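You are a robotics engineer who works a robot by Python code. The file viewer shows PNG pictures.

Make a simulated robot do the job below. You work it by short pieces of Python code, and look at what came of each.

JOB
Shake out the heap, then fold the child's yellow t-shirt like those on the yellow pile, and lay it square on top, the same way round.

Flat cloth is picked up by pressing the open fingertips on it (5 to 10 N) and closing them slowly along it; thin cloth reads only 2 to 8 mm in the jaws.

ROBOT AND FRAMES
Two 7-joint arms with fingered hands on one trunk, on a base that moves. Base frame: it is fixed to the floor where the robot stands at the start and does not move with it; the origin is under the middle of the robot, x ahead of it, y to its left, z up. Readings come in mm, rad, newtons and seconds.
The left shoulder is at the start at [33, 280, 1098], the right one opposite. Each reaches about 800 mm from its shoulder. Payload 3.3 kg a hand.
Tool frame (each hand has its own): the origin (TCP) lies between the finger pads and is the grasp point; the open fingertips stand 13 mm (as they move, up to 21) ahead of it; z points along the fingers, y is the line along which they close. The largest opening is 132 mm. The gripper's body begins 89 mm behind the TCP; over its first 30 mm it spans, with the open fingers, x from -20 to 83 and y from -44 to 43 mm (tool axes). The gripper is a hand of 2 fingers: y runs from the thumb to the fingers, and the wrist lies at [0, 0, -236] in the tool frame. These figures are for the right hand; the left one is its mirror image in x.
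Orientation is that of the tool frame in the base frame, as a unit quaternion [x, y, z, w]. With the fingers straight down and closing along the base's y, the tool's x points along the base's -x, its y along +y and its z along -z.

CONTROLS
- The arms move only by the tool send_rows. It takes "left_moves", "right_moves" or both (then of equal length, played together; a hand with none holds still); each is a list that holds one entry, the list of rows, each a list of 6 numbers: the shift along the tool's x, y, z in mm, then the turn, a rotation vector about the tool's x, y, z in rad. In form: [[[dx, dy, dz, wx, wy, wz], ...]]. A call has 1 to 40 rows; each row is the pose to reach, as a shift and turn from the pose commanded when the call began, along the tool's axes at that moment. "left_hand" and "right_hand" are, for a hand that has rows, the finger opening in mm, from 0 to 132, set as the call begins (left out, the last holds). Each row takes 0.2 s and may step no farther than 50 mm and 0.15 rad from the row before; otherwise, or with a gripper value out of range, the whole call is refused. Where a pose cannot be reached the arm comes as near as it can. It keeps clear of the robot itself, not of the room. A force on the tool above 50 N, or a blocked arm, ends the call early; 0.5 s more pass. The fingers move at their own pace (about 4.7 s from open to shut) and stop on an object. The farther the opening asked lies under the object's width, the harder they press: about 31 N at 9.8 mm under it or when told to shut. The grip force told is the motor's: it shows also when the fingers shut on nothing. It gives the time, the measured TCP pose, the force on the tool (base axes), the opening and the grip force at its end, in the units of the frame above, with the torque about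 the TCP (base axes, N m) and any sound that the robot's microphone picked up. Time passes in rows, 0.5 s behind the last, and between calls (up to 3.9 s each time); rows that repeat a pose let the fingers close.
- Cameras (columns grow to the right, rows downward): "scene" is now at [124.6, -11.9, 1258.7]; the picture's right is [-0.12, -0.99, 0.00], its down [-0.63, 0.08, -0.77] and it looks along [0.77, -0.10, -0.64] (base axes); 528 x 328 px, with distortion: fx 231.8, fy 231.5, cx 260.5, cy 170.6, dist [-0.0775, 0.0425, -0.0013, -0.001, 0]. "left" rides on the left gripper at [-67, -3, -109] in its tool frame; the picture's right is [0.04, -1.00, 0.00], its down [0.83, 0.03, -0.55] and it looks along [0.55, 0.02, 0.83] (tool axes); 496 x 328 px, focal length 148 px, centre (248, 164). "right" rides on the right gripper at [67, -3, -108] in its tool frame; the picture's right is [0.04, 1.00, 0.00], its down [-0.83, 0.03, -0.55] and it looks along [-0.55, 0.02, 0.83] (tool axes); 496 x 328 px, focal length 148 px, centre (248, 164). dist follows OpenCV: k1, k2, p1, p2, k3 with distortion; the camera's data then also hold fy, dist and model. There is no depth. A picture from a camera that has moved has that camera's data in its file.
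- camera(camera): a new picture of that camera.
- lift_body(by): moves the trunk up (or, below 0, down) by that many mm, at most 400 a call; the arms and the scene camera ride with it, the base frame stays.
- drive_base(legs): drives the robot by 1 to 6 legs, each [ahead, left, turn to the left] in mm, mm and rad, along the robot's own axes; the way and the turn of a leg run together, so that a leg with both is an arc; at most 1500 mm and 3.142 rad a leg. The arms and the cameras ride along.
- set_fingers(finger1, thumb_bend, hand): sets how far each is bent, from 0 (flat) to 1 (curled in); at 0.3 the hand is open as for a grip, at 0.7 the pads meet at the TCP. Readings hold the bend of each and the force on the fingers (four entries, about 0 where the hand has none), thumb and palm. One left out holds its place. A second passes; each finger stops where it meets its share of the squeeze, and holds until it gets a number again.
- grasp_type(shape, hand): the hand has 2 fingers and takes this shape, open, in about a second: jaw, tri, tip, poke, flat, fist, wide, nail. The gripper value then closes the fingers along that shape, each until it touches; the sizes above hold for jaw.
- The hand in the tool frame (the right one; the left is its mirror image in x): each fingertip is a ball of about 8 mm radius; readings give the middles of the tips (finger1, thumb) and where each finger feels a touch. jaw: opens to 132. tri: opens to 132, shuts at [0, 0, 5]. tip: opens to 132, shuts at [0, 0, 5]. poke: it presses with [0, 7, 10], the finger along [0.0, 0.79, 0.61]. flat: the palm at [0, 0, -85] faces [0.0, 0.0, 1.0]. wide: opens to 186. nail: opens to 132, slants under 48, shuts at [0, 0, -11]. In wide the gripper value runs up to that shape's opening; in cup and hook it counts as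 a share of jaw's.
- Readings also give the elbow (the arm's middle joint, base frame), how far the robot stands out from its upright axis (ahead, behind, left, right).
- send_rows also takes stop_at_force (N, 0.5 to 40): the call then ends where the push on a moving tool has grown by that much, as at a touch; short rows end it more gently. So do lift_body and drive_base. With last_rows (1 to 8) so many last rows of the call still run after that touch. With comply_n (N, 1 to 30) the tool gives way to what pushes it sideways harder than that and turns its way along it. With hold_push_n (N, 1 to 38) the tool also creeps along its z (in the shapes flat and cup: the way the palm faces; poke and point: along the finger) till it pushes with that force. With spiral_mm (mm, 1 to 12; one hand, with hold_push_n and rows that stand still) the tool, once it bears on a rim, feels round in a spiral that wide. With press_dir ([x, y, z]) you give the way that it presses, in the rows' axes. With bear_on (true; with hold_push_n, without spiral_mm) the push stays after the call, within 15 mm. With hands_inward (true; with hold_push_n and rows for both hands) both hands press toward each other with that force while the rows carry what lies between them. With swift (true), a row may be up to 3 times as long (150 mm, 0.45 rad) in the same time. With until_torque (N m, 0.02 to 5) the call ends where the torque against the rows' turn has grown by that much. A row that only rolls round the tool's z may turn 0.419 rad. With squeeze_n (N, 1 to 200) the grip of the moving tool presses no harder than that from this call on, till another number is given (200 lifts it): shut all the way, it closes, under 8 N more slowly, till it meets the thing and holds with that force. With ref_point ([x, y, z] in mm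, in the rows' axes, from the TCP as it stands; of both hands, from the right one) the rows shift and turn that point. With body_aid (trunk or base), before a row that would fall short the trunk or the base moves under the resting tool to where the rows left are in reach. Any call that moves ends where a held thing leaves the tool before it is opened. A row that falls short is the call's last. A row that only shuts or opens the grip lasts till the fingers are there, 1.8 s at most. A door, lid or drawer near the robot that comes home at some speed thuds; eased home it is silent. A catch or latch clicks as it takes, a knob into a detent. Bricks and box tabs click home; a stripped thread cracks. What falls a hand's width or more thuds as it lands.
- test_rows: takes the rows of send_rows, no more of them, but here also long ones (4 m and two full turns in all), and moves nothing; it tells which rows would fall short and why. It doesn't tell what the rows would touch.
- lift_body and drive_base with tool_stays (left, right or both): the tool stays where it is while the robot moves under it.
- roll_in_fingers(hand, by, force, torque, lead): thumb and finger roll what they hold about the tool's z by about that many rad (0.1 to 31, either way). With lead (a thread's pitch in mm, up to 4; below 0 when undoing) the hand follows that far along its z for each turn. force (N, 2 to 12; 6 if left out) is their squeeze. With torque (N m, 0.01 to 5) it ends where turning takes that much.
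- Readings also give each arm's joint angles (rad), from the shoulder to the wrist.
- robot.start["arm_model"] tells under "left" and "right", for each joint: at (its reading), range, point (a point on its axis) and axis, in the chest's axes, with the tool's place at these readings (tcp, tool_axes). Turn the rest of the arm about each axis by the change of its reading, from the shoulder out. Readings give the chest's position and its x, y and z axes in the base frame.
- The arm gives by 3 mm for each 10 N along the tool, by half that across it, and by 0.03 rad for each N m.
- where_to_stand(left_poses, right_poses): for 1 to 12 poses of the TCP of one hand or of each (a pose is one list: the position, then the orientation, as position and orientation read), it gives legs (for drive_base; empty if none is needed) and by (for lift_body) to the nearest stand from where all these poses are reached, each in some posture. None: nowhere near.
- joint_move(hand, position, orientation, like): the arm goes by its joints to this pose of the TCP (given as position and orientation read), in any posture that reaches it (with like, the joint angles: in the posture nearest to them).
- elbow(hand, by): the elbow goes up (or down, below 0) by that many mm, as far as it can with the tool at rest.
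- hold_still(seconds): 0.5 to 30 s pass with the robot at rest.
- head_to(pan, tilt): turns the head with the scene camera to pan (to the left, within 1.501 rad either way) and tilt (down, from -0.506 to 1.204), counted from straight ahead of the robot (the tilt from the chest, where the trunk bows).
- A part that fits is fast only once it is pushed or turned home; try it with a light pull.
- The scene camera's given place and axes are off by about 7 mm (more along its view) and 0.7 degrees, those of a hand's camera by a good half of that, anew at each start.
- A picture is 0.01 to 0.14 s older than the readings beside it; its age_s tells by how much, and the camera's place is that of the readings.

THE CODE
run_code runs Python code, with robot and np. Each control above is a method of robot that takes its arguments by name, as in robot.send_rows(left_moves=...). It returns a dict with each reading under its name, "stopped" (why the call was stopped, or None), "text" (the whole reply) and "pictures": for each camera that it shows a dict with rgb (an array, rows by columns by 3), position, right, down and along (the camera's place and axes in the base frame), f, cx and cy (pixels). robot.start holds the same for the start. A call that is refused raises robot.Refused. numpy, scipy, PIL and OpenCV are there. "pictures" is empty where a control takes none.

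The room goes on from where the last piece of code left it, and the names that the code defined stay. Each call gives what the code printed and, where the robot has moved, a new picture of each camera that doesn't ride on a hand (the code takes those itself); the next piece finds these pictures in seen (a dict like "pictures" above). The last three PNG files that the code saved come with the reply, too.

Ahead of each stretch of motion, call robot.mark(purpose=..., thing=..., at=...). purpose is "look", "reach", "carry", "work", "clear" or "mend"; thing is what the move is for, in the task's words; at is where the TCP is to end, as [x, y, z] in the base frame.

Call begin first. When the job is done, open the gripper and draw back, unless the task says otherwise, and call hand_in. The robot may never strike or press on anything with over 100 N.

Request:
begin()

```text
The code runs in /workdir/runs/start0.
clock: 0.0
left_position: [390.2, 123.7, 1042.0]
left_orientation: [0.001, 1.0, 0.001, -0.001]
left_ft_force: [0.0, 0.0, 0.0]
left_wrist_torque: [0.0, 0.0, 0.0]
left_finger_gap: 131.9
left_gripper_force: 0.1
left_shape: jaw
left_bend: [0.3, 0.3]
left_finger forces: [0.1, 0.0, 0.0, 0.1, 0.0, 0.0]
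left_fingertips: [[0.5, 73.4, 5.3], [-0.2, -75.1, 5.2]]
left_joint angles: [2.604, 0.045, -2.14, 1.466, -1.215, 1.012, -1.827]
left_elbow: [210.0, 270.0, 1330.0]
right_position: [350.7, -211.7, 1099.8]
right_orientation: [0.001, 1.0, 0.0, 0.0]
right_ft_force: [0.0, 0.0, 0.0]
right_wrist_torque: [0.0, 0.0, 0.0]
right_finger_gap: 131.9
right_gripper_force: 0.1
right_shape: jaw
right_bend: [0.3, 0.3]
right_finger forces: [0.0, 0.0, 0.0, 0.0, 0.1, 0.1]
right_fingertips: [[0.1, 74.1, 4.7], [0.5, -73.6, 5.9]]
right_joint angles: [2.843, 0.23, -2.262, 1.611, -1.335, 1.136, 1.082]
right_elbow: [151.0, -326.0, 1361.0]
trunk travel left (down, up): [-380.0, 381.0]
robot x, y, heading: [-0.9, 1.1, 0.003]
stands out: [480.0, 280.0, 340.0, 400.0]
chest position: [16.7, -0.5, 1097.8]
chest axes: [[0.9979, 0.0, -0.0646], [0.0, 1.0, 0.0004], [0.0646, -0.0004, 0.9979]]
head pan, tilt: [-0.124, 0.688]
at 0 s; pictures: scene
```

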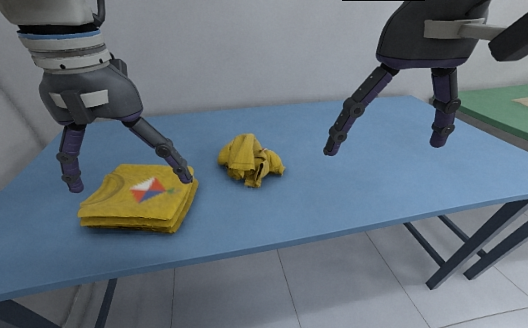

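```python
import numpy as np, cv2, json
from PIL import Image
print(robot.start.keys())
for k,v in robot.start.items():
    if k not in('pictures','text'): print(k, v)
def save(p,name,s=2):
    im=cv2.resize(p['rgb'],None,fx=s,fy=s,interpolation=cv2.INTER_CUBIC)
    Image.fromarray(im).save(name)
P={}
for c in ['scene','left','right']:
    r=robot.camera(camera=c); P[c]=r['pictures'][c]
    print({k:v for k,v in P[c].items() if k!='rgb'})
    save(P[c],c+'.png',3)
```

```text
dict_keys(['stopped', 'text', 'clock', 'left_position', 'left_orientation', 'left_ft_force', 'left_wrist_torque', 'left_finger_gap', 'left_gripper_force', 'left_shape', 'left_bend', 'left_finger forces', 'left_fingertips', 'left_joint angles', 'left_elbow', 'right_position', 'right_orientation', 'right_ft_force', 'right_wrist_torque', 'right_finger_gap', 'right_gripper_force', 'right_shape', 'right_bend', 'right_finger forces', 'right_fingertips', 'right_joint angles', 'right_elbow', 'trunk travel left (down, up)', 'robot x, y, heading', 'stands out', 'chest position', 'chest axes', 'head pan, tilt', 'pictures', 'arm_model'])
stopped None
clock 0.0
left_position [390.2, 123.7, 1042.0]
left_orientation [0.001, 1.0, 0.001, -0.001]
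left_ft_force [0.0, 0.0, 0.0]
left_wrist_torque [0.0, 0.0, 0.0]
left_finger_gap 131.9
left_gripper_force 0.1
left_shape jaw
left_bend [0.3, 0.3]
left_finger forces [0.1, 0.0, 0.0, 0.1, 0.0, 0.0]
left_fingertips [[0.5, 73.4, 5.3], [-0.2, -75.1, 5.2]]
left_joint angles [2.604, 0.045, -2.14, 1.466, -1.215, 1.012, -1.827]
left_elbow [210.0, 270.0, 1330.0]
right_position [350.7, -211.7, 1099.8]
right_orientation [0.001, 1.0, 0.0, 0.0]
right_ft_force [0.0, 0.0, 0.0]
right_wrist_torque [0.0, 0.0, 0.0]
right_finger_gap 131.9
right_gripper_force 0.1
right_shape jaw
right_bend [0.3, 0.3]
right_finger forces [0.0, 0.0, 0.0, 0.0, 0.1, 0.1]
right_fingertips [[0.1, 74.1, 4.7], [0.5, -73.6, 5.9]]
right_joint angles [2.843, 0.23, -2.262, 1.611, -1.335, 1.136, 1.082]
right_elbow [151.0, -326.0, 1361.0]
trunk travel left (down, up) [-380.0, 381.0]
robot x, y, heading [-0.9, 1.1, 0.003]
stands out [480.0, 280.0, 340.0, 400.0]
chest position [16.7, -0.5, 1097.8]
chest axes [[0.9979, 0.0, -0.0646], [0.0, 1.0, 0.0004], [0.0646, -0.0004, 0.9979]]
head pan, tilt [-0.124, 0.688]
arm_model {'left': {'at': [2.60473, 0.04625, -2.13942, 1.4666, -1.2151, 1.01212, -1.82736], 'range': [[-1.15192, 2.96706], [-0.40143, 2.56563], [-2.56563, 2.56563], [0.03491, 2.51327], [-1.46608, 1.46608], [-2.00713, 2.00713], [-3.00197, 3.00197]], 'point': [[16.2, 214.6, 0.7], [16.2, 280.7, 0.7], [60.5, 284.7, 75.8], [177.8, 270.4, 244.3], [296.3, 109.3, 239.7], [356.8, 124.5, 206.2], [360.5, 124.5, 151.3]], 'axis': [[0.0, -1.0, 0.0004], [-0.861, 0.0002, 0.5085], [-0.508, -0.0466, -0.8601], [0.7129, 0.5377, -0.4501], [-0.455, -0.1338, -0.8804], [-0.252, 0.9676, -0.0168], [-0.067, -0.0001, 0.9978]], 'slides': [False, False, False, False, False, False, False], 'tcp': [372.6, 124.5, -29.7], 'tool_axes': [[-0.9978, 0.0013,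 -0.067], [0.0013, 1.0, 0.0002], [0.067, 0.0001, -0.9978]]}, 'right': {'at': [2.84332, 0.23073, -2.26264, 1.61076, -1.33553, 1.13586, 1.08141], 'range': [[-1.15192, 2.96706], [-0.40143, 2.56563], [-2.56563, 2.56563], [0.03491, 2.51327], [-1.46608, 1.46608], [-2.00713, 2.00713], [-3.00197, 3.00197]], 'point': [[16.2, -213.7, 0.9], [16.2, -279.8, 0.9], [40.9, -299.7, 82.3], [117.2, -325.0, 271.7], [254.7, -180.5, 287.3], [313.2, -210.8, 261.4], [316.9, -210.8, 206.5]], 'axis': [[0.0, -1.0, 0.0004], [0.9569, -0.0001, -0.2905], [0.2828, -0.2284, 0.9316], [-0.6945, 0.6212, 0.3631], [0.309, -0.1983, 0.9302], [0.47, 0.8821, 0.0319], [0.0682, -0.0002, -0.9977]], 'slides': [False, False, False, False, False, False, False], 'tcp': [329.3, -210.8, 25.6], 'tool_axes': [[-0.9977, 0.0011, -0.0682], [0.0011, 1.0, -0.0002], [0.0682, -0.0002, -0.9977]]}}
{'position': array([ 124.6,  -11.9, 1258.7]), 'right': array([-0.1241, -0.9923,  0.    ]), 'down': array([-0.632 ,  0.0791, -0.7709]), 'along': array([ 0.765 , -0.0957, -0.6369]), 'f': 231.8, 'cx': 260.5, 'cy': 170.6, 'fy': 231.5, 'dist': array([-0.0775,  0.0425, -0.0013, -0.001 ,  0.    ]), 'model': 'radial', 'age_s': 0.043}
{'position': array([ 456.7,  120.5, 1151. ]), 'right': array([-0.0416, -0.9991,  0.0015]), 'down': array([-0.8319,  0.0354,  0.5537]), 'along': array([-0.5533,  0.0219, -0.8327]), 'f': 147.9, 'cx': 248.0, 'cy': 164.0, 'age_s': 0.022}
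{'position': array([ 284. , -215.5, 1209.1]), 'right': array([-0.0405,  0.9992, -0.0016]), 'down': array([0.8324, 0.0346, 0.5531]), 'along': array([ 0.5527,  0.021 , -0.8331]), 'f': 147.9, 'cx': 248.0, 'cy': 164.0, 'age_s': 0.028}
at 0 s; pictures: scene.png, left.png, right.png
```

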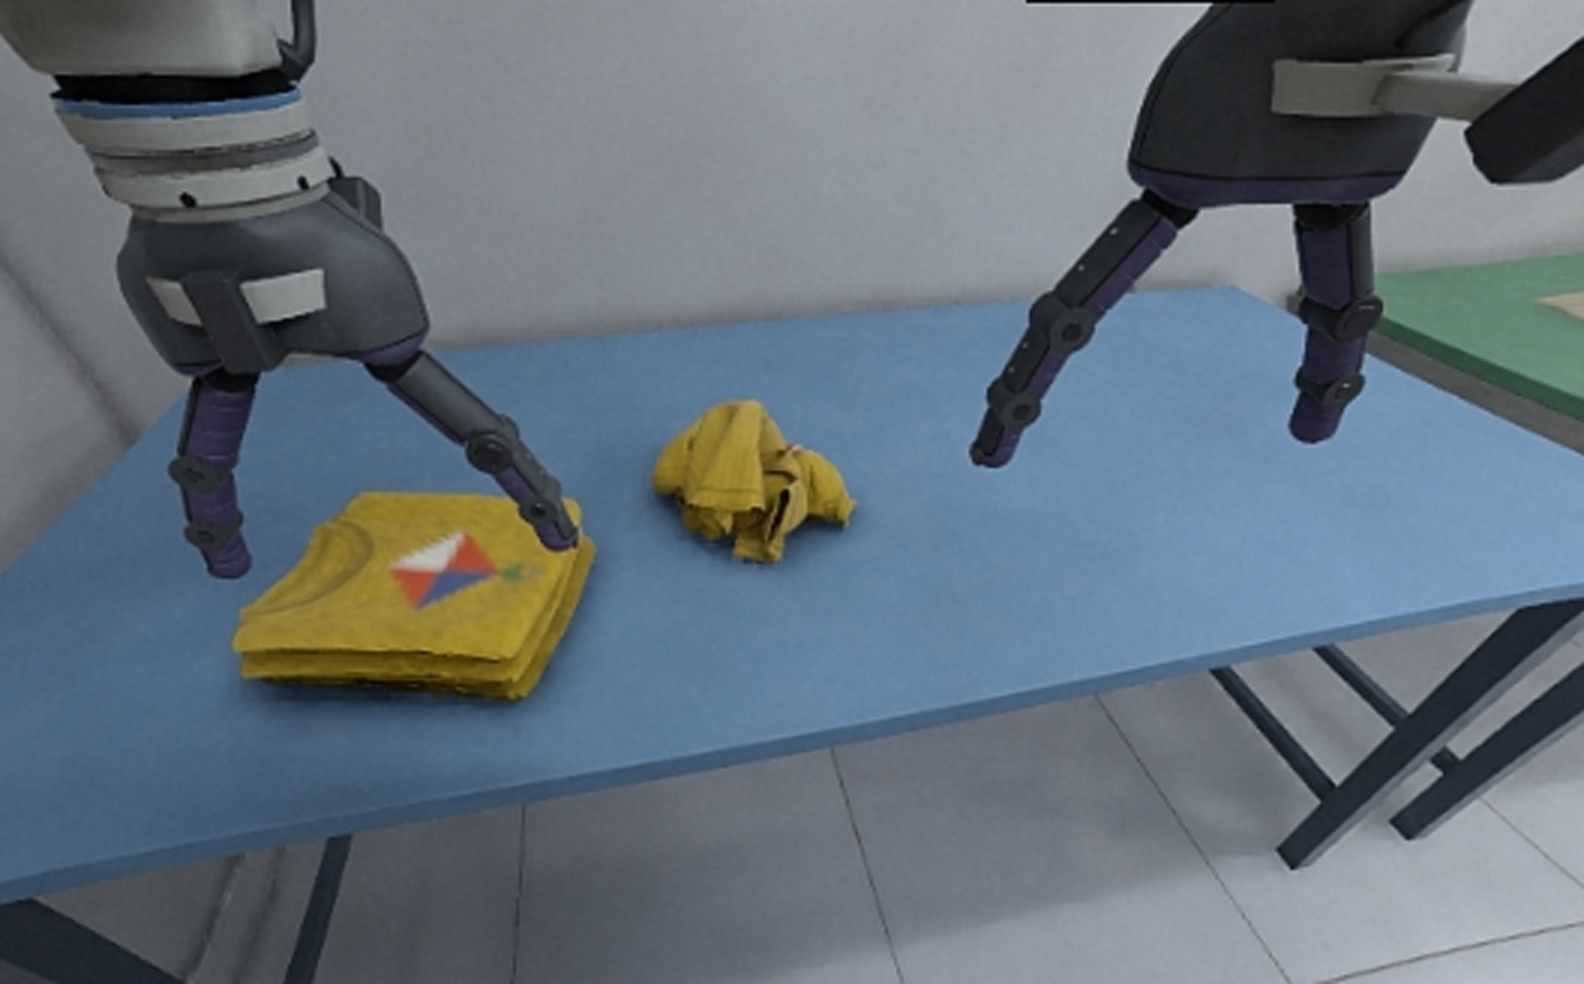

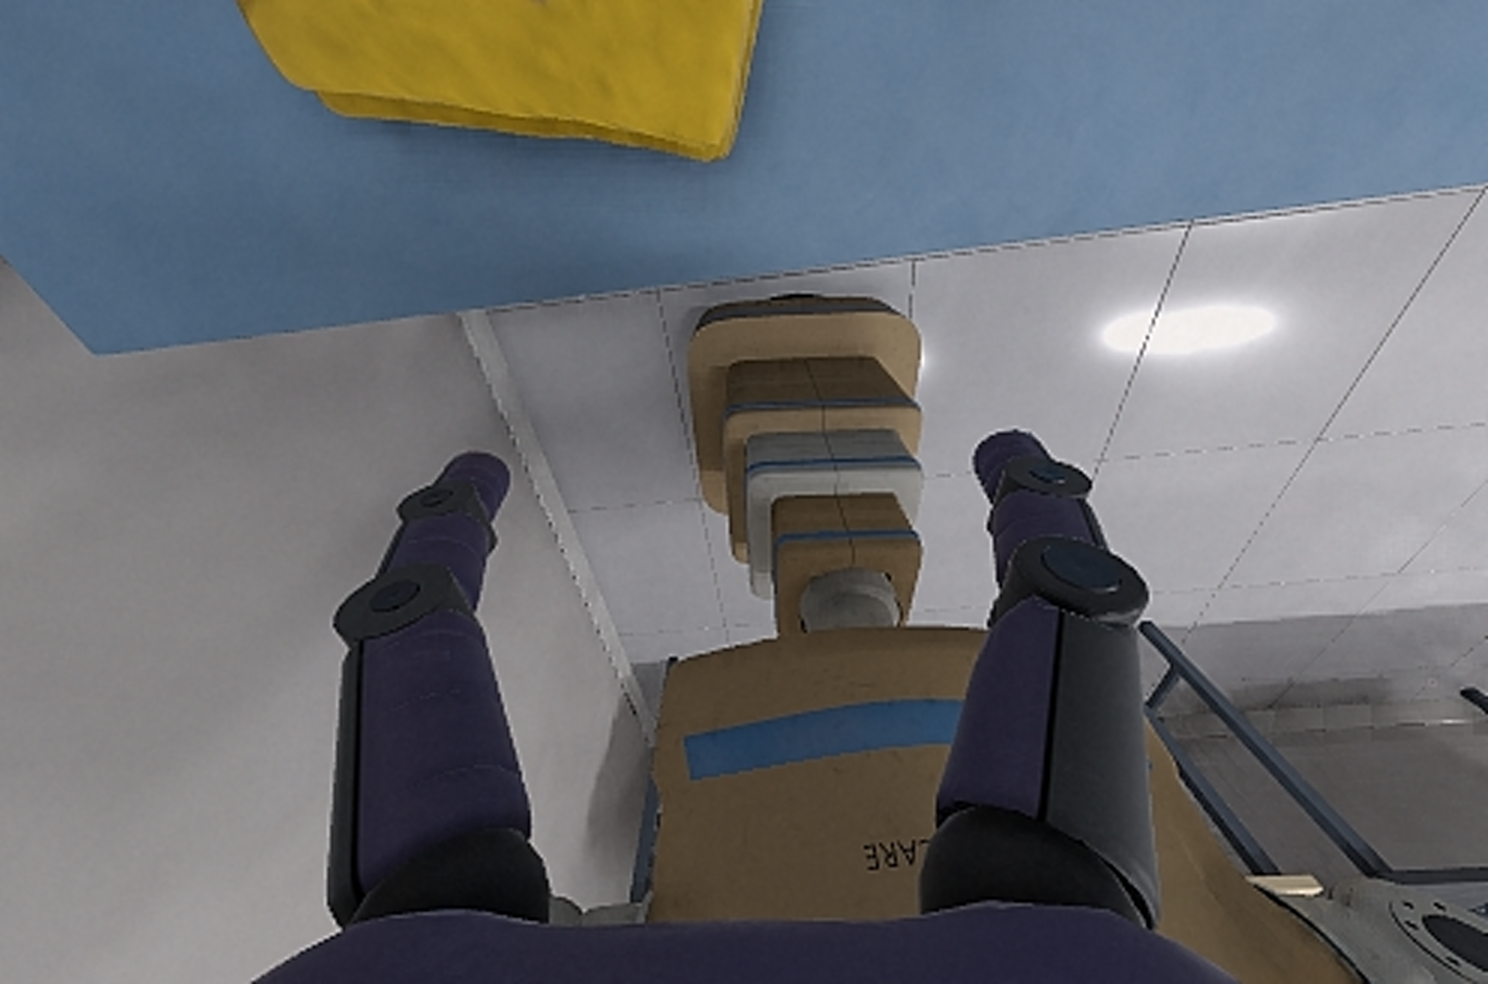

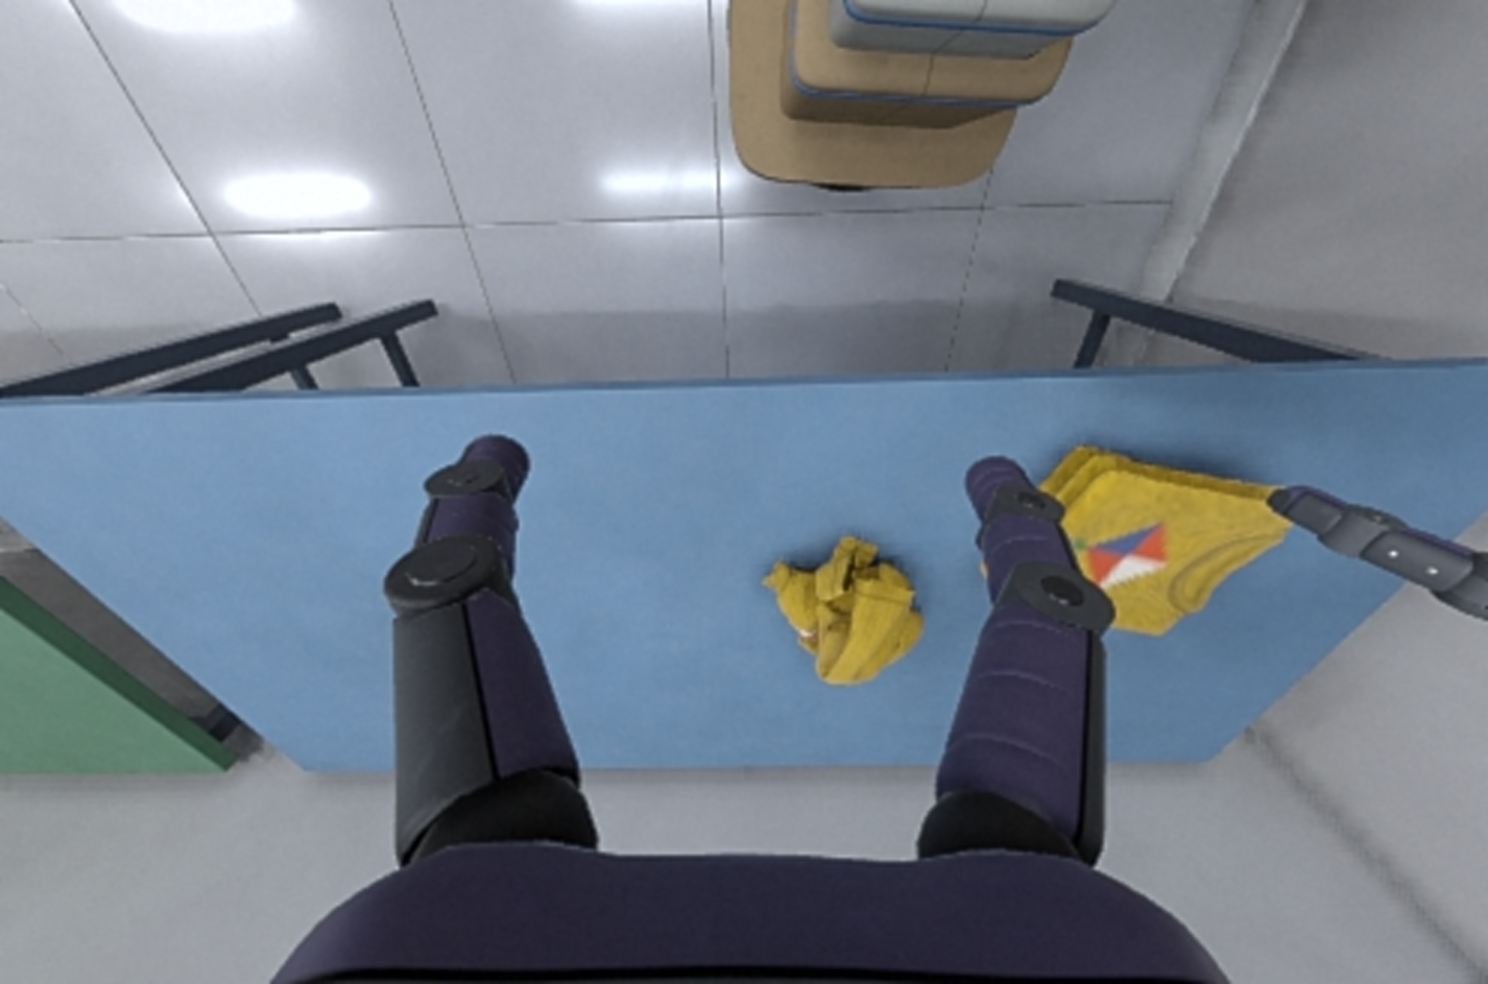

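```python
from scipy.spatial.transform import Rotation as Rot
def K(p): return np.array([[p['f'],0,p['cx']],[0,p.get('fy',p['f']),p['cy']],[0,0,1.]])
def Rm(p): return np.array([p['right'],p['down'],p['along']],float)
def ray(p,u,v):
    d=p.get('dist',None)
    if d is None: x,y=(u-p['cx'])/p['f'],(v-p['cy'])/p['f']
    else: x,y=cv2.undistortPoints(np.array([[[u,v]]],float),K(p),np.array(d,float))[0,0]
    r=Rm(p).T@np.array([x,y,1]); return r/np.linalg.norm(r)
def onz(p,u,v,z):
    r=ray(p,u,v); o=np.array(p['position'],float); return o+r*(z-o[2])/r[2]
def proj(p,X):
    X=np.atleast_2d(np.array(X,float)); c=(X-np.array(p['position']))@Rm(p).T
    x,y=c[:,0]/c[:,2],c[:,1]/c[:,2]
    d=p.get('dist',None)
    if d is not None:
        r2=x*x+y*y; k=1+d[0]*r2+d[1]*r2*r2+d[4]*r2**3
        x,y=x*k+2*d[2]*x*y+d[3]*(r2+2*x*x), y*k+d[2]*(r2+2*y*y)+2*d[3]*x*y
    uv=np.stack([x*p['f']+p['cx'],y*p.get('fy',p['f'])+p['cy']],1)
    uv[c[:,2]<=1]=-1e4
    return uv
def tri(obs):
    A=np.zeros((3,3));b=np.zeros(3);L=[]
    for p,u,v in obs:
        r=ray(p,u,v);M=np.eye(3)-np.outer(r,r);o=np.array(p['position'],float);A+=M;b+=M@o;L.append((M,o))
    X=np.linalg.solve(A,b); return X.round(1),[round(float(np.linalg.norm(M@(X-o))),1) for M,o in L]
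def ortho(p,z,xr=(300,1100),yr=(-600,600),s=1.0,name=None,grid=100):
    xs=np.arange(xr[1],xr[0],-1/s); ys=np.arange(yr[1],yr[0],-1/s)
    YY,XX=np.meshgrid(ys,xs)
    uv=proj(p,np.stack([XX.ravel(),YY.ravel(),np.full(XX.size,z)],1)).astype(np.float32)
    im=cv2.remap(p['rgb'],uv[:,0].reshape(XX.shape),uv[:,1].reshape(XX.shape),cv2.INTER_CUBIC)
    im=np.ascontiguousarray(im)
    if grid:
        ov=im.copy()
        for x in range(int(np.ceil(xr[0]/grid)*grid),xr[1]+1,grid):
            r=int((xr[1]-x)*s); cv2.line(ov,(0,r),(im.shape[1],r),(255,255,255),1); cv2.putText(im,str(x),(2,r-2),0,0.45,(255,0,0),1); cv2.putText(ov,str(x),(2,r-2),0,0.45,(255,0,0),1)
        for y in range(int(np.ceil(yr[0]/grid)*grid),yr[1]+1,grid):
            c=int((yr[1]-y)*s); cv2.line(ov,(c,0),(c,im.shape[0]),(255,255,255),1); cv2.putText(im,str(y),(c+2,12),0,0.45,(255,0,0),1); cv2.putText(ov,str(y),(c+2,12),0,0.45,(255,0,0),1)
        im=cv2.addWeighted(im,0.7,ov,0.3,0)
    if name: Image.fromarray(im).save(name)
    return im
def crop(p,box,name,s=6):
    u0,v0,u1,v1=box
    im=cv2.resize(p['rgb'][v0:v1,u0:u1],None,fx=s,fy=s,interpolation=cv2.INTER_CUBIC)
    Image.fromarray(im).save(name)
f=lambda a:(a+0.5)/3-0.5
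S,L_,R_=P['scene'],P['left'],P['right']
print('far right corner',tri([(S,f(1230),f(286)),(R_,f(303),f(771))]))
print('heap tip',tri([(S,f(848),f(527)),(R_,f(763),f(582))]))
print('kite top',tri([(S,f(388),f(570)),(R_,f(1167),f(563))]))
print('kite near',tri([(S,f(418),f(610)),(R_,f(1165),f(522))]))
print('pile corner',tri([(S,f(520),f(699)),(R_,f(1082),f(447)),(L_,f(722),f(160))]))
for z in (720,750,780,800,830):
    print(z,[onz(S,f(u),f(v),z).round() for u,v in [(0,878),(800,728),(1580,582)]],[onz(R_,f(u),f(v),z).round() for u,v in [(0,405),(800,385),(1480,364)]],[onz(L_,f(u),f(v),z).round() for u,v in [(95,353),(1480,185)]])
crop(S,(65,150,210,245),'a.png',9)
crop(S,(205,120,300,200),'b.png',10)
crop(R_,(240,140,440,240),'c.png',7)
```

```text
far right corner (array([ 2857. , -2406.3,    97.4]), [8.6, 8.6])
heap tip (array([ 771.5, -171.1,  703.1]), [11.4, 11.4])
kite top (array([620.8, 295.3, 816.4]), [1.9, 1.9])
kite near (array([554.5, 246.5, 827. ]), [1.4, 1.4])
pile corner (array([477.4, 142.5, 800.2]), [12.8, 6.6, 8.8])
720 [array([416., 541., 720.]), array([471., -71., 720.]), array([ 540., -958.,  720.])] [array([  521., -1081.,   720.]), array([ 458., -147.,  720.]), array([404., 602., 720.])] [array([359., 750., 720.]), array([ 441., -468.,  720.])]
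750 [array([400., 511., 750.]), array([452., -68., 750.]), array([ 516., -905.,  750.])] [array([  506., -1028.,   750.]), array([ 448., -151.,  750.]), array([396., 552., 750.])] [array([365., 706., 750.]), array([ 442., -427.,  750.])]
780 [array([383., 480., 780.]), array([432., -64., 780.]), array([ 493., -852.,  780.])] [array([ 492., -975.,  780.]), array([ 437., -155.,  780.]), array([389., 502., 780.])] [array([372., 662., 780.]), array([ 443., -386.,  780.])]
800 [array([373., 459., 800.]), array([419., -62., 800.]), array([ 478., -817.,  800.])] [array([ 482., -939.,  800.]), array([ 430., -158.,  800.]), array([384., 468., 800.])] [array([377., 633., 800.]), array([ 444., -359.,  800.])]
830 [array([356., 428., 830.]), array([400., -59., 830.]), array([ 455., -764.,  830.])] [array([ 468., -886.,  830.]), array([ 419., -162.,  830.]), array([377., 418., 830.])] [array([384., 589., 830.]), array([ 445., -318.,  830.])]
at 0 s; pictures: a.png, b.png, c.png
```

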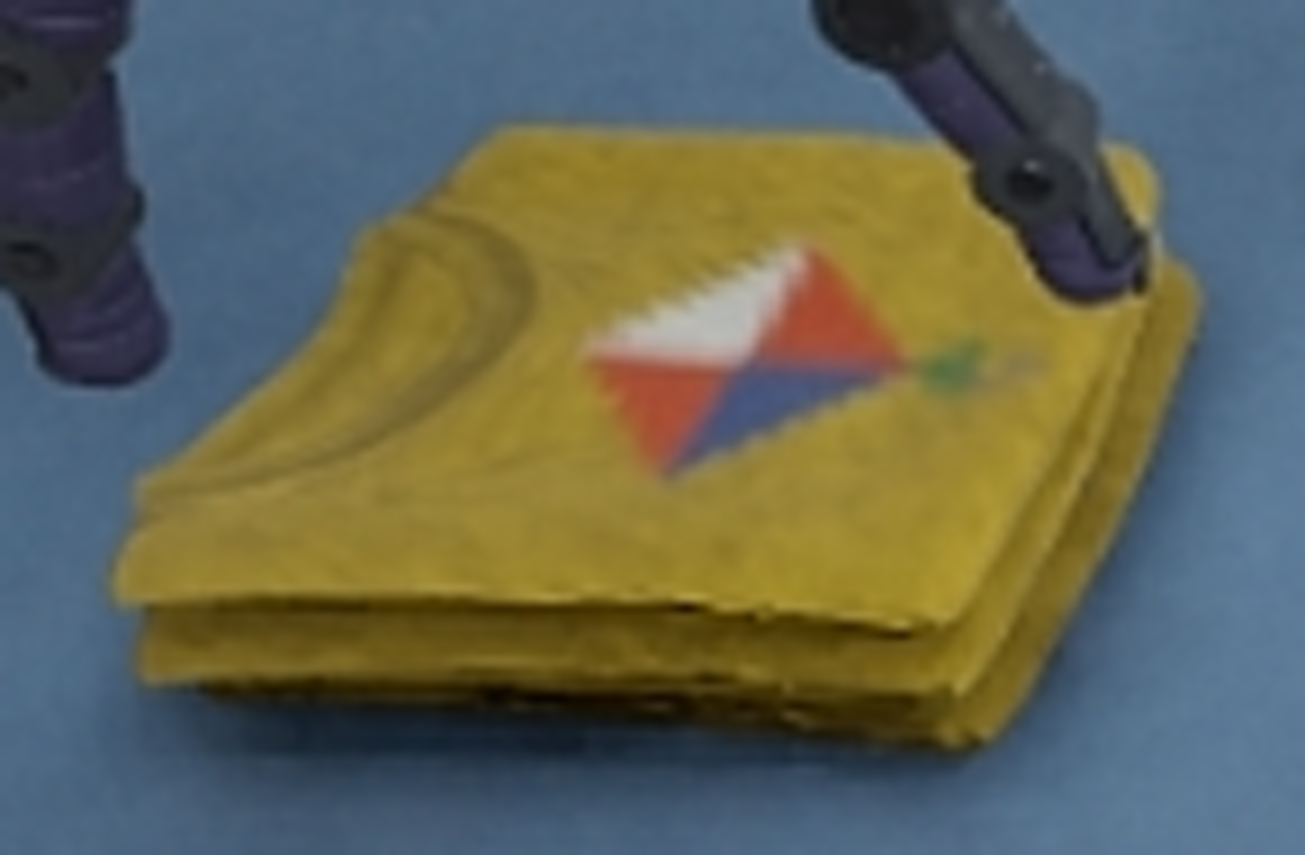

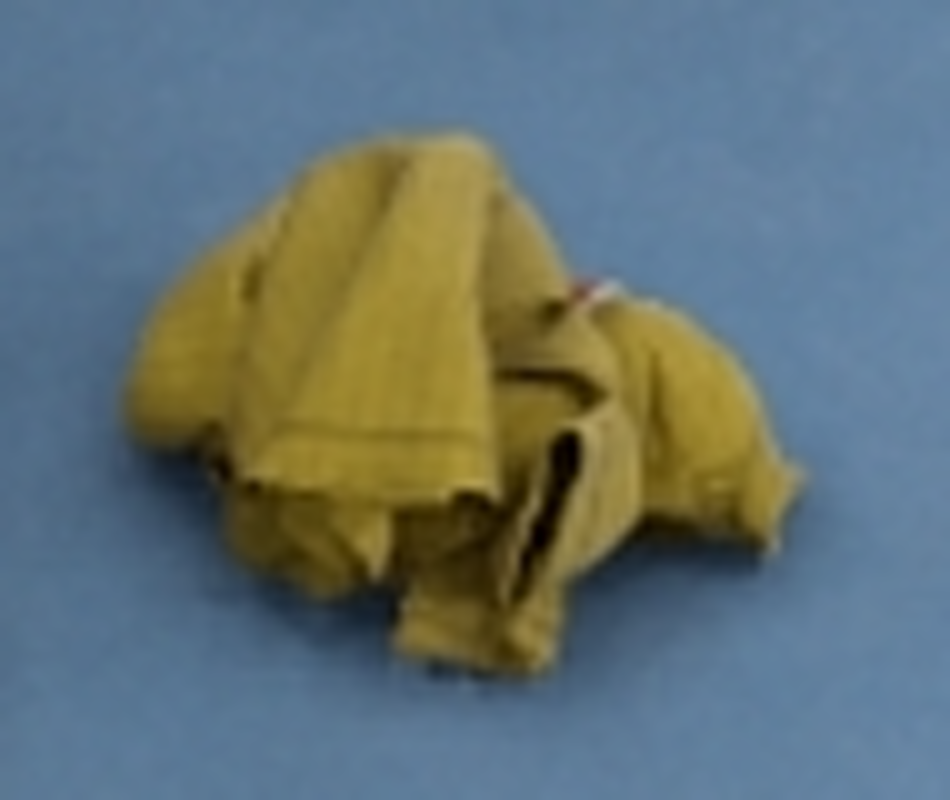

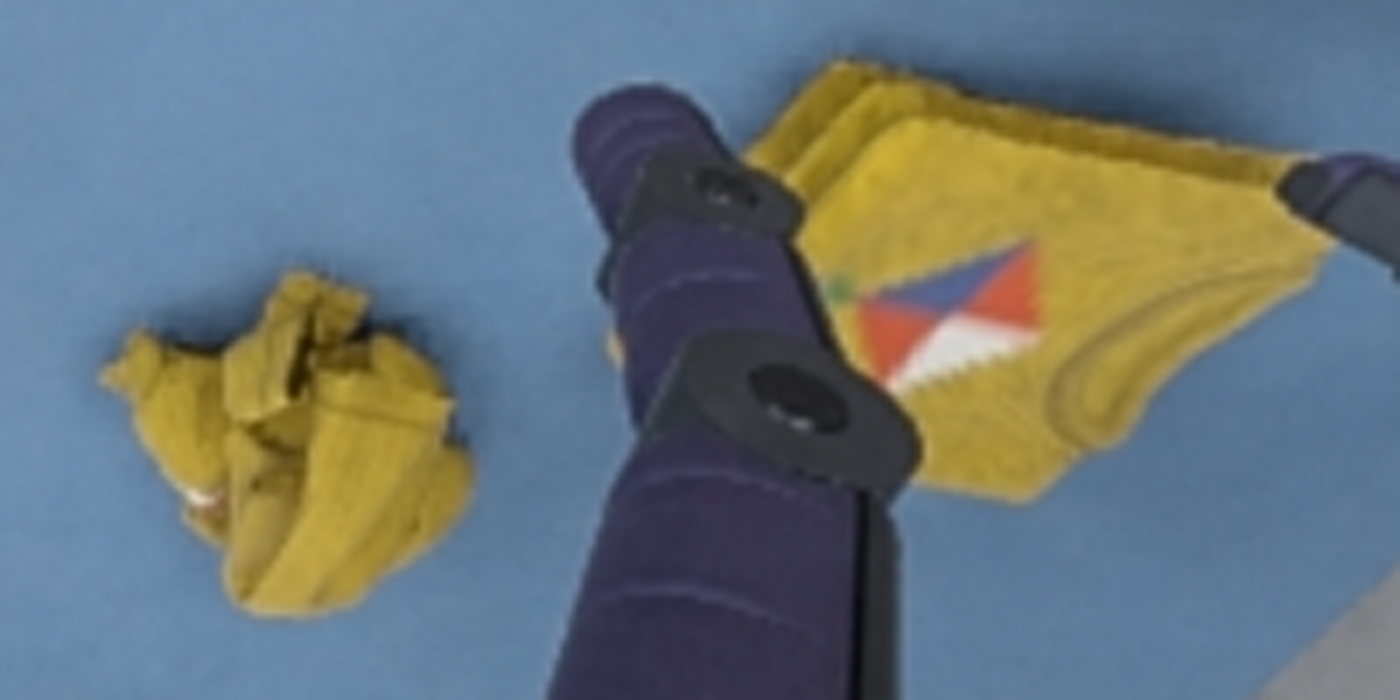

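```python
a=ortho(S,772,(300,1300),(-1100,800),0.75,'a.png')
a=ortho(S,820,(400,850),(50,500),2,None,50);b=ortho(R_,820,(400,850),(50,500),2,None,50);c=ortho(L_,820,(400,850),(50,500),2,None,50)
Image.fromarray(np.hstack([a,b])).save('b.png')
Image.fromarray(c).save('c.png')
```

```text
at 0 s; pictures: a.png, b.png, c.png
```

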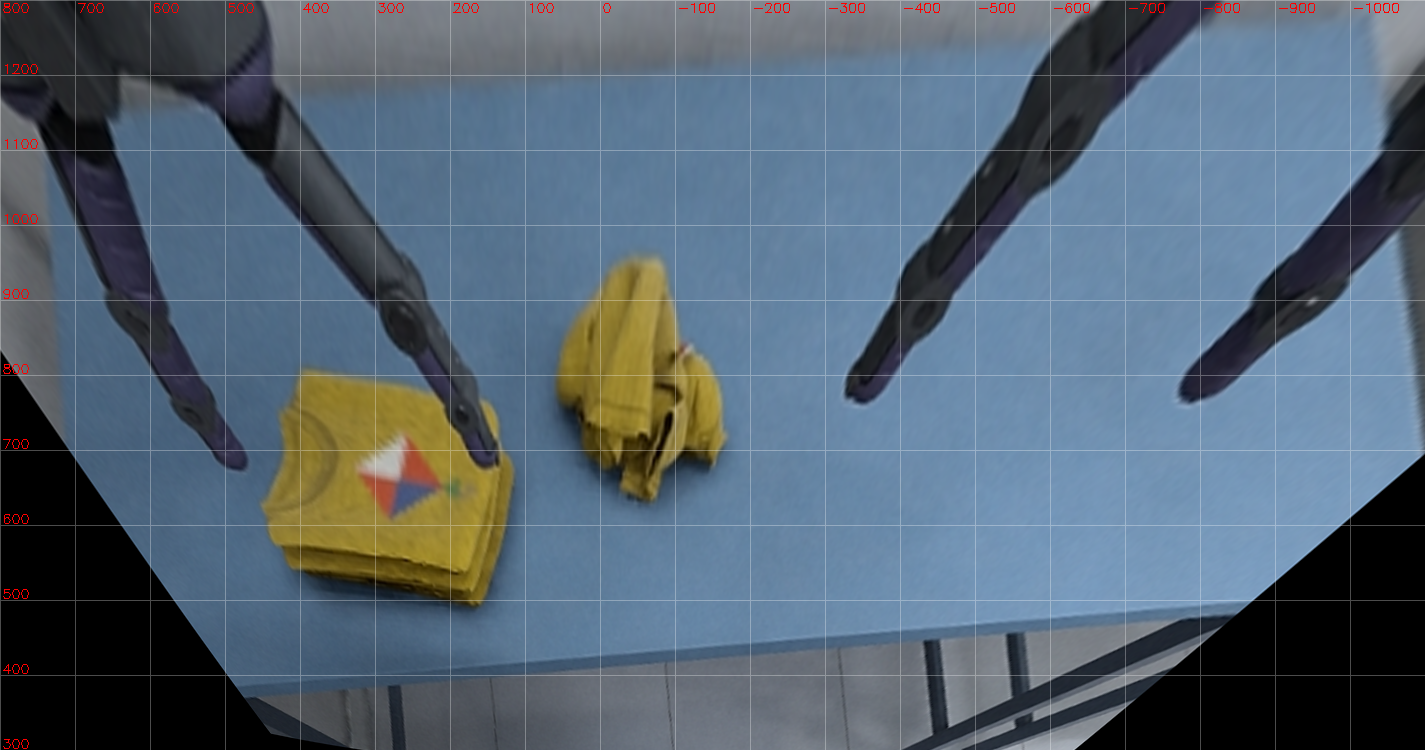

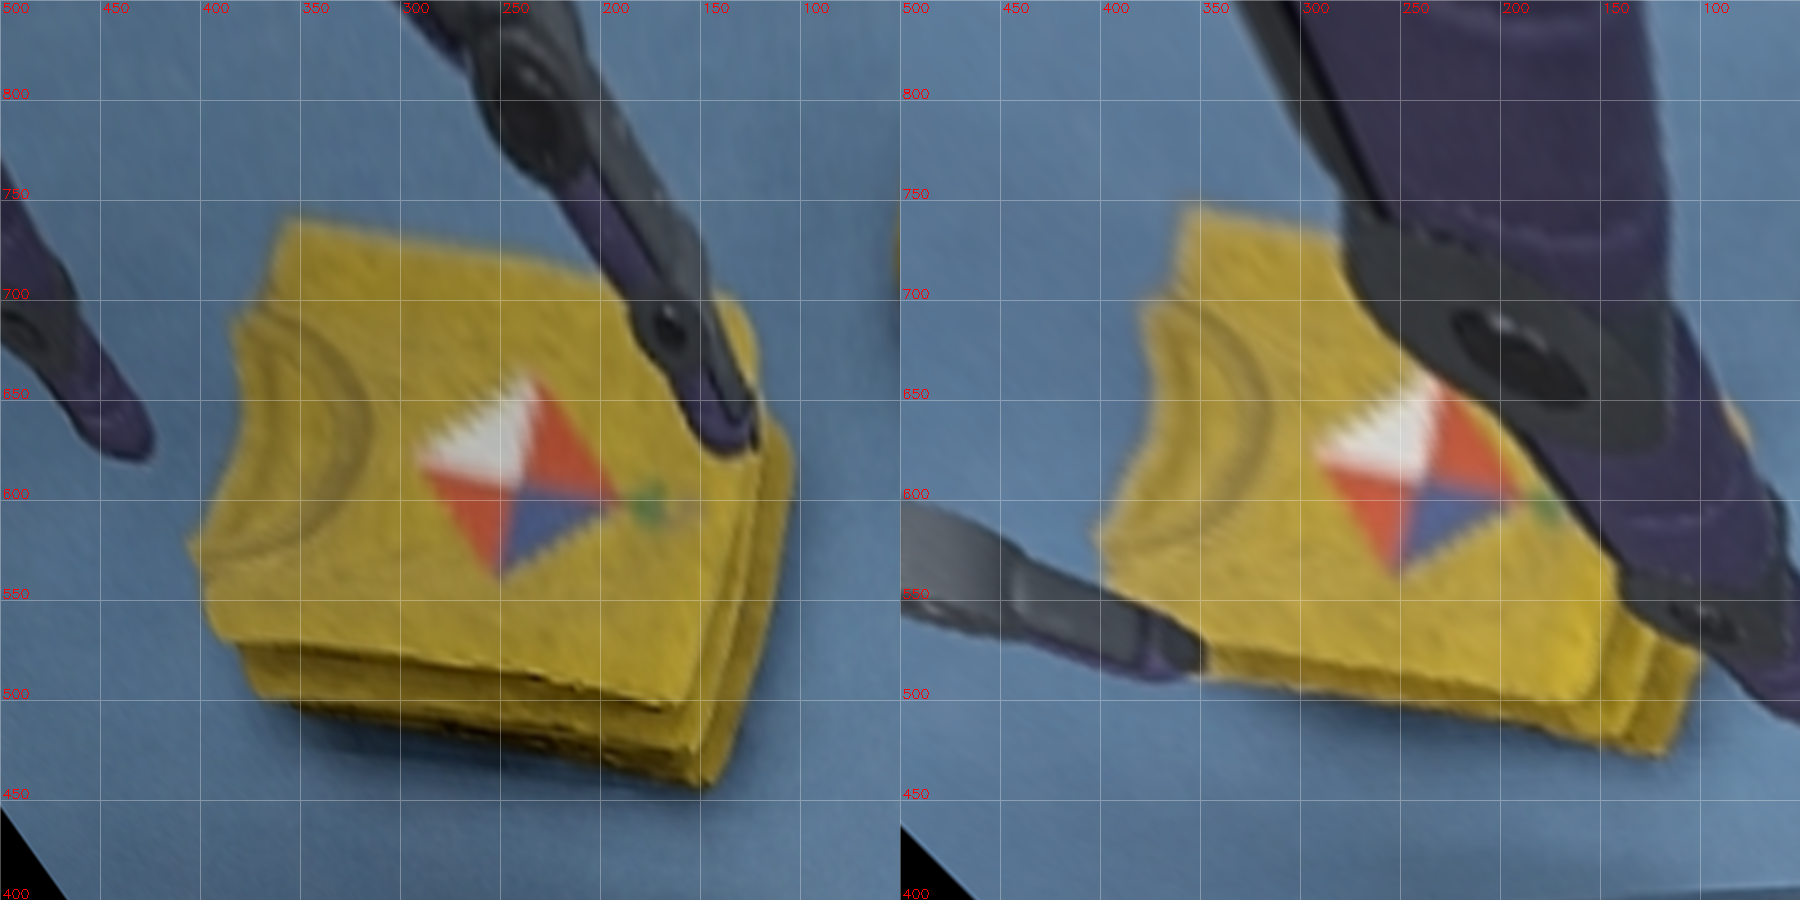

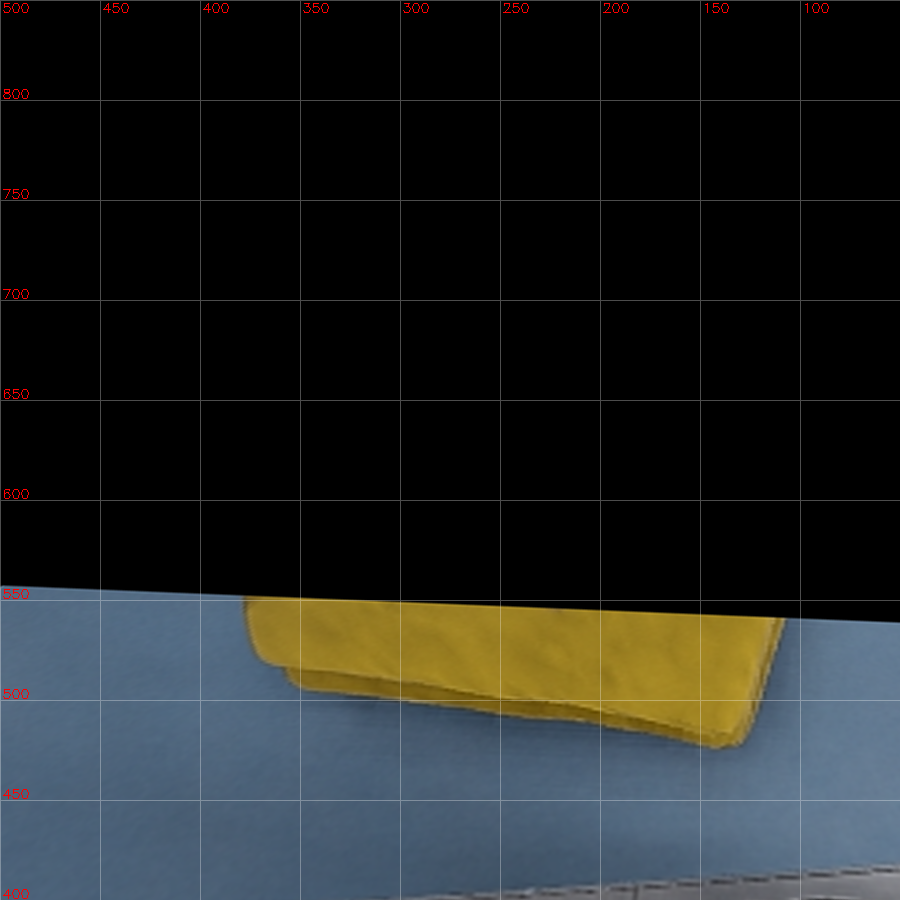

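```python
print('top corner near right',tri([(S,f(510),f(659)),(R_,f(1112),f(472)),(L_,f(712),f(147))]))
print('top corner near left',tri([(S,f(234),f(650)),(L_,f(297),f(87))]))
def ori(yaw=0,tilt=0,tdir=0):
    # yaw: direction of tool y from +Y (about z); tilt: fingers lean toward azimuth tdir
    R0=np.array([[-1,0,0],[0,1,0],[0,0,-1.]]).T
    R=Rot.from_rotvec([0,0,yaw]).as_matrix()@R0
    ax=np.array([np.sin(tdir),-np.cos(tdir),0.])
    return Rot.from_rotvec(ax*tilt).as_matrix()@R
def q(R): return Rot.from_matrix(R).as_quat().tolist()
print(ori(0,0.5,0)[:,2])
for x,t in [(700,0),(760,0),(820,0),(880,0),(950,0),(950,0.5),(1000,0.7)]:
    try:
        r=robot.where_to_stand(right_poses=[[x,-280,785]+q(ori(0,t,0))])
        print(x,t,r['text'])
    except Exception as e: print(x,e)
```

```text
top corner near right (array([481.2, 143.4, 844.4]), [9.4, 5.8, 6.3])
top corner near left (array([515.1, 366.4, 834.2]), [8.2, 8.2])
[ 0.47942554  0.         -0.87758256]
700 0 legs: [[225.0, 0.0, 0.0]]
by: 0.0
760 0 legs: [[300.0, 0.0, 0.0]]
by: 0.0
820 0 legs: [[300.0, 0.0, 0.0], [0.0, 0.0, 0.262]]
by: 0.0
880 0 legs: [[300.0, 0.0, 0.0], [0.0, 0.0, 0.524]]
by: 0.0
950 0 legs: [[300.0, 0.0, 0.0], [0.0, 0.0, 1.047]]
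by: 0.0
950 0.5 legs: [[300.0, 0.0, 0.0], [0.0, 0.0, 0.262]]
by: 0.0
1000 0.7 legs: [[300.0, 0.0, 0.0], [0.0, 0.0, 0.524]]
by: 0.0
at 0 s; pictures: scene
```

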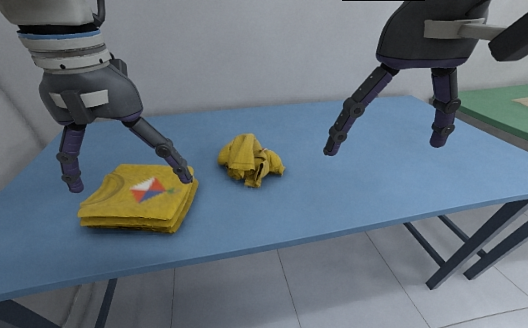

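```python
from scipy.optimize import least_squares
AM=robot.start['arm_model']
def fk(h,j,full=False):
    m=AM[h]; R=np.eye(3); t=np.zeros(3); pts=[]
    for i in range(7):
        a=np.array(m['axis'][i]);a/=np.linalg.norm(a); p=np.array(m['point'][i])
        pts.append(R@p+t)
        Ri=cv2.Rodrigues(a*(j[i]-m['at'][i]))[0]
        t=t+R@(p-Ri@p); R=R@Ri
    T=R@np.array(m['tcp'])+t; RR=R@np.array(m['tool_axes']).T
    return (T,RR,pts) if full else (T,RR)
def chest(st): return np.array(st['chest position']),np.array(st['chest axes']).T
def mkchest(x,y,hd,z=1097.8,pitch=0.0646):
    Rz=Rot.from_rotvec([0,0,hd]).as_matrix()
    return np.array([x,y,z])+Rz@np.array([17.5,0,0]),Rz@Rot.from_rotvec([0,pitch,0]).as_matrix()
def ik(h,pos,R,ch,j0=None,margin=0.03):
    cp,cR=ch; p=cR.T@(np.array(pos,float)-cp); Rt=cR.T@R
    rg=np.array(AM[h]['range']); lo,hi=rg[:,0]+margin,rg[:,1]-margin
    j0=np.clip(np.array(AM[h]['at'] if j0 is None else j0),lo+1e-3,hi-1e-3)
    def res(j):
        T,RR=fk(h,j); return np.r_[T-p,200*Rot.from_matrix(RR@Rt.T).as_rotvec(),0.5*(j-j0)]
    s=least_squares(res,j0,bounds=(lo,hi),max_nfev=60)
    e=res(s.x); return s.x,np.linalg.norm(e[:3]),np.linalg.norm(e[3:6])/200
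st=robot.start
for h in('left','right'):
    T,RR,pts=fk(h,st[h+'_joint angles'],True);cp,cR=chest(st);print(cp+cR@T, np.linalg.norm(pts[3]-pts[1]),np.linalg.norm(pts[5]-pts[3]))
for zc in (1098,1200,1000):
  ch=mkchest(0,0,0,zc)
  for tilt in (0,0.4,0.8):
    out=[]
    for y in (-500,-280,-100,0,100,200):
        j=None;ok=[]
        for x in list(range(350,800,25)):
            j,e,er=ik('right',[x,y,785],ori(0,tilt,0),ch,j)
            if e<3 and er<0.02: ok.append(x)
        j=None
        for x in list(range(325,100,-25)):
            j,e,er=ik('right',[x,y,785],ori(0,tilt,0),ch,j)
            if e<3 and er<0.02: ok.append(x)
        out.append((y,min(ok),max(ok)) if ok else (y,))
    print(zc,tilt,out)
```

```text
[ 386.69118718  123.92845765 1043.77901845] 292.50915791298183 234.05565469950523
[ 346.86839404 -210.97176552 1101.85496944] 292.53492360344194 227.10830658607944
1098 0 [(-500, 275, 500), (-280, 275, 550), (-100, 175, 525), (0, 150, 450), (100,), (200,)]
1098 0.4 [(-500, 125, 625), (-280, 350, 650), (-100, 250, 625), (0, 300, 600), (100,), (200,)]
1098 0.8 [(-500, 125, 700), (-280, 400, 750), (-100, 400, 700), (0, 450, 650), (100, 400, 525), (200,)]
1200 0 [(-500, 125, 500), (-280, 200, 525), (-100, 125, 500), (0, 150, 425), (100,), (200,)]
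1200 0.4 [(-500, 125, 600), (-280, 275, 625), (-100, 250, 600), (0, 300, 550), (100, 125, 400), (200,)]
1200 0.8 [(-500, 125, 650), (-280, 225, 700), (-100, 400, 675), (0, 400, 625), (100, 225, 475), (200,)]
1000 0 [(-500, 350, 475), (-280, 275, 550), (-100, 175, 525), (0, 125, 450), (100,), (200,)]
1000 0.4 [(-500, 375, 625), (-280, 375, 650), (-100, 275, 625), (0, 250, 550), (100,), (200,)]
1000 0.8 [(-500, 125, 700), (-280, 450, 750), (-100, 350, 725), (0, 425, 675), (100,), (200,)]
at 0 s; pictures: none, as the robot has not moved
```

```python
robot.mark(purpose="reach",thing="the heap (yellow t-shirt)",at=[675,-87,1042])
r=robot.drive_base(legs=[[282,-255,0.079]]); print(r['text'])
r=robot.head_to(pan=0.1,tilt=0.95); print(r['text'])
ST=r
def pics(cams=('scene','left','right')):
    global ST
    out={}
    for c in cams:
        r=robot.camera(camera=c); out[c]=r['pictures'][c]
    return out
P1=pics()
for c in P1: save(P1[c],c+'.png',3)
```

```text
clock: 3.0
left_position: [673.5, -82.3, 1041.7]
left_orientation: [-0.042, 0.999, 0.001, -0.002]
left_ft_force: [0.0, -0.1, 0.2]
left_wrist_torque: [0.02, 0.0, -0.01]
left_finger_gap: 131.9
left_gripper_force: 0.1
left_shape: jaw
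left_bend: [0.3, 0.3]
left_finger forces: [0.1, 0.0, 0.0, 0.1, 0.0, 0.0]
left_fingertips: [[0.5, 73.4, 5.3], [-0.2, -75.1, 5.2]]
left_joint angles: [2.604, 0.045, -2.142, 1.466, -1.215, 1.014, -1.829]
left_elbow: [481.0, 48.0, 1330.0]
right_position: [663.0, -420.1, 1099.7]
right_orientation: [-0.042, 0.999, 0.001, -0.001]
right_ft_force: [0.1, 0.3, -0.1]
right_wrist_torque: [-0.05, 0.0, 0.0]
right_finger_gap: 131.9
right_gripper_force: 0.0
right_shape: jaw
right_bend: [0.3, 0.3]
right_finger forces: [0.0, 0.0, 0.0, 0.0, 0.1, 0.0]
right_fingertips: [[0.1, 74.1, 4.7], [0.5, -73.6, 5.9]]
right_joint angles: [2.843, 0.23, -2.265, 1.609, -1.337, 1.138, 1.079]
right_elbow: [474.0, -550.0, 1361.0]
trunk travel left (down, up): [-380.0, 381.0]
robot x, y, heading: [292.3, -240.5, 0.089]
stands out: [480.0, 310.0, 340.0, 400.0]
chest position: [312.1, -238.0, 1097.8]
chest axes: [[0.9942, 0.0853, -0.065], [-0.0854, 0.9963, 0.0006], [0.0648, 0.0049, 0.9979]]
head pan, tilt: [-0.124, 0.688]
clock: 4.2
left_position: [672.9, -82.0, 1041.9]
left_orientation: [-0.042, 0.999, 0.001, -0.001]
left_ft_force: [0.0, 0.0, -0.2]
left_wrist_torque: [0.0, 0.0, -0.01]
left_finger_gap: 131.9
left_gripper_force: 0.0
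left_shape: jaw
left_bend: [0.3, 0.3]
left_finger forces: [0.0, 0.1, 0.0, 0.0, 0.0, 0.1]
left_fingertips: [[0.5, 73.4, 5.3], [-0.2, -75.1, 5.2]]
left_joint angles: [2.604, 0.045, -2.14, 1.466, -1.215, 1.014, -1.829]
left_elbow: [481.0, 48.0, 1330.0]
right_position: [662.4, -419.9, 1099.9]
right_orientation: [-0.042, 0.999, 0.001, -0.001]
right_ft_force: [0.3, 0.1, 0.1]
right_wrist_torque: [-0.02, 0.04, 0.0]
right_finger_gap: 131.9
right_gripper_force: 0.0
right_shape: jaw
right_bend: [0.3, 0.3]
right_finger forces: [0.1, 0.1, 0.0, 0.0, 0.0, 0.0]
right_fingertips: [[0.1, 74.1, 4.7], [0.5, -73.6, 5.9]]
right_joint angles: [2.843, 0.23, -2.264, 1.609, -1.337, 1.138, 1.079]
right_elbow: [473.0, -550.0, 1361.0]
trunk travel left (down, up): [-380.0, 381.0]
robot x, y, heading: [292.1, -240.4, 0.089]
stands out: [480.0, 310.0, 340.0, 400.0]
chest position: [311.6, -237.8, 1097.8]
chest axes: [[0.9943, 0.0853, -0.0646], [-0.0855, 0.9963, 0.0004], [0.0644, 0.0051, 0.9979]]
head pan, tilt: [0.098, 0.949]
at 4 s; pictures: scene, scene.png, left.png, right.png
```

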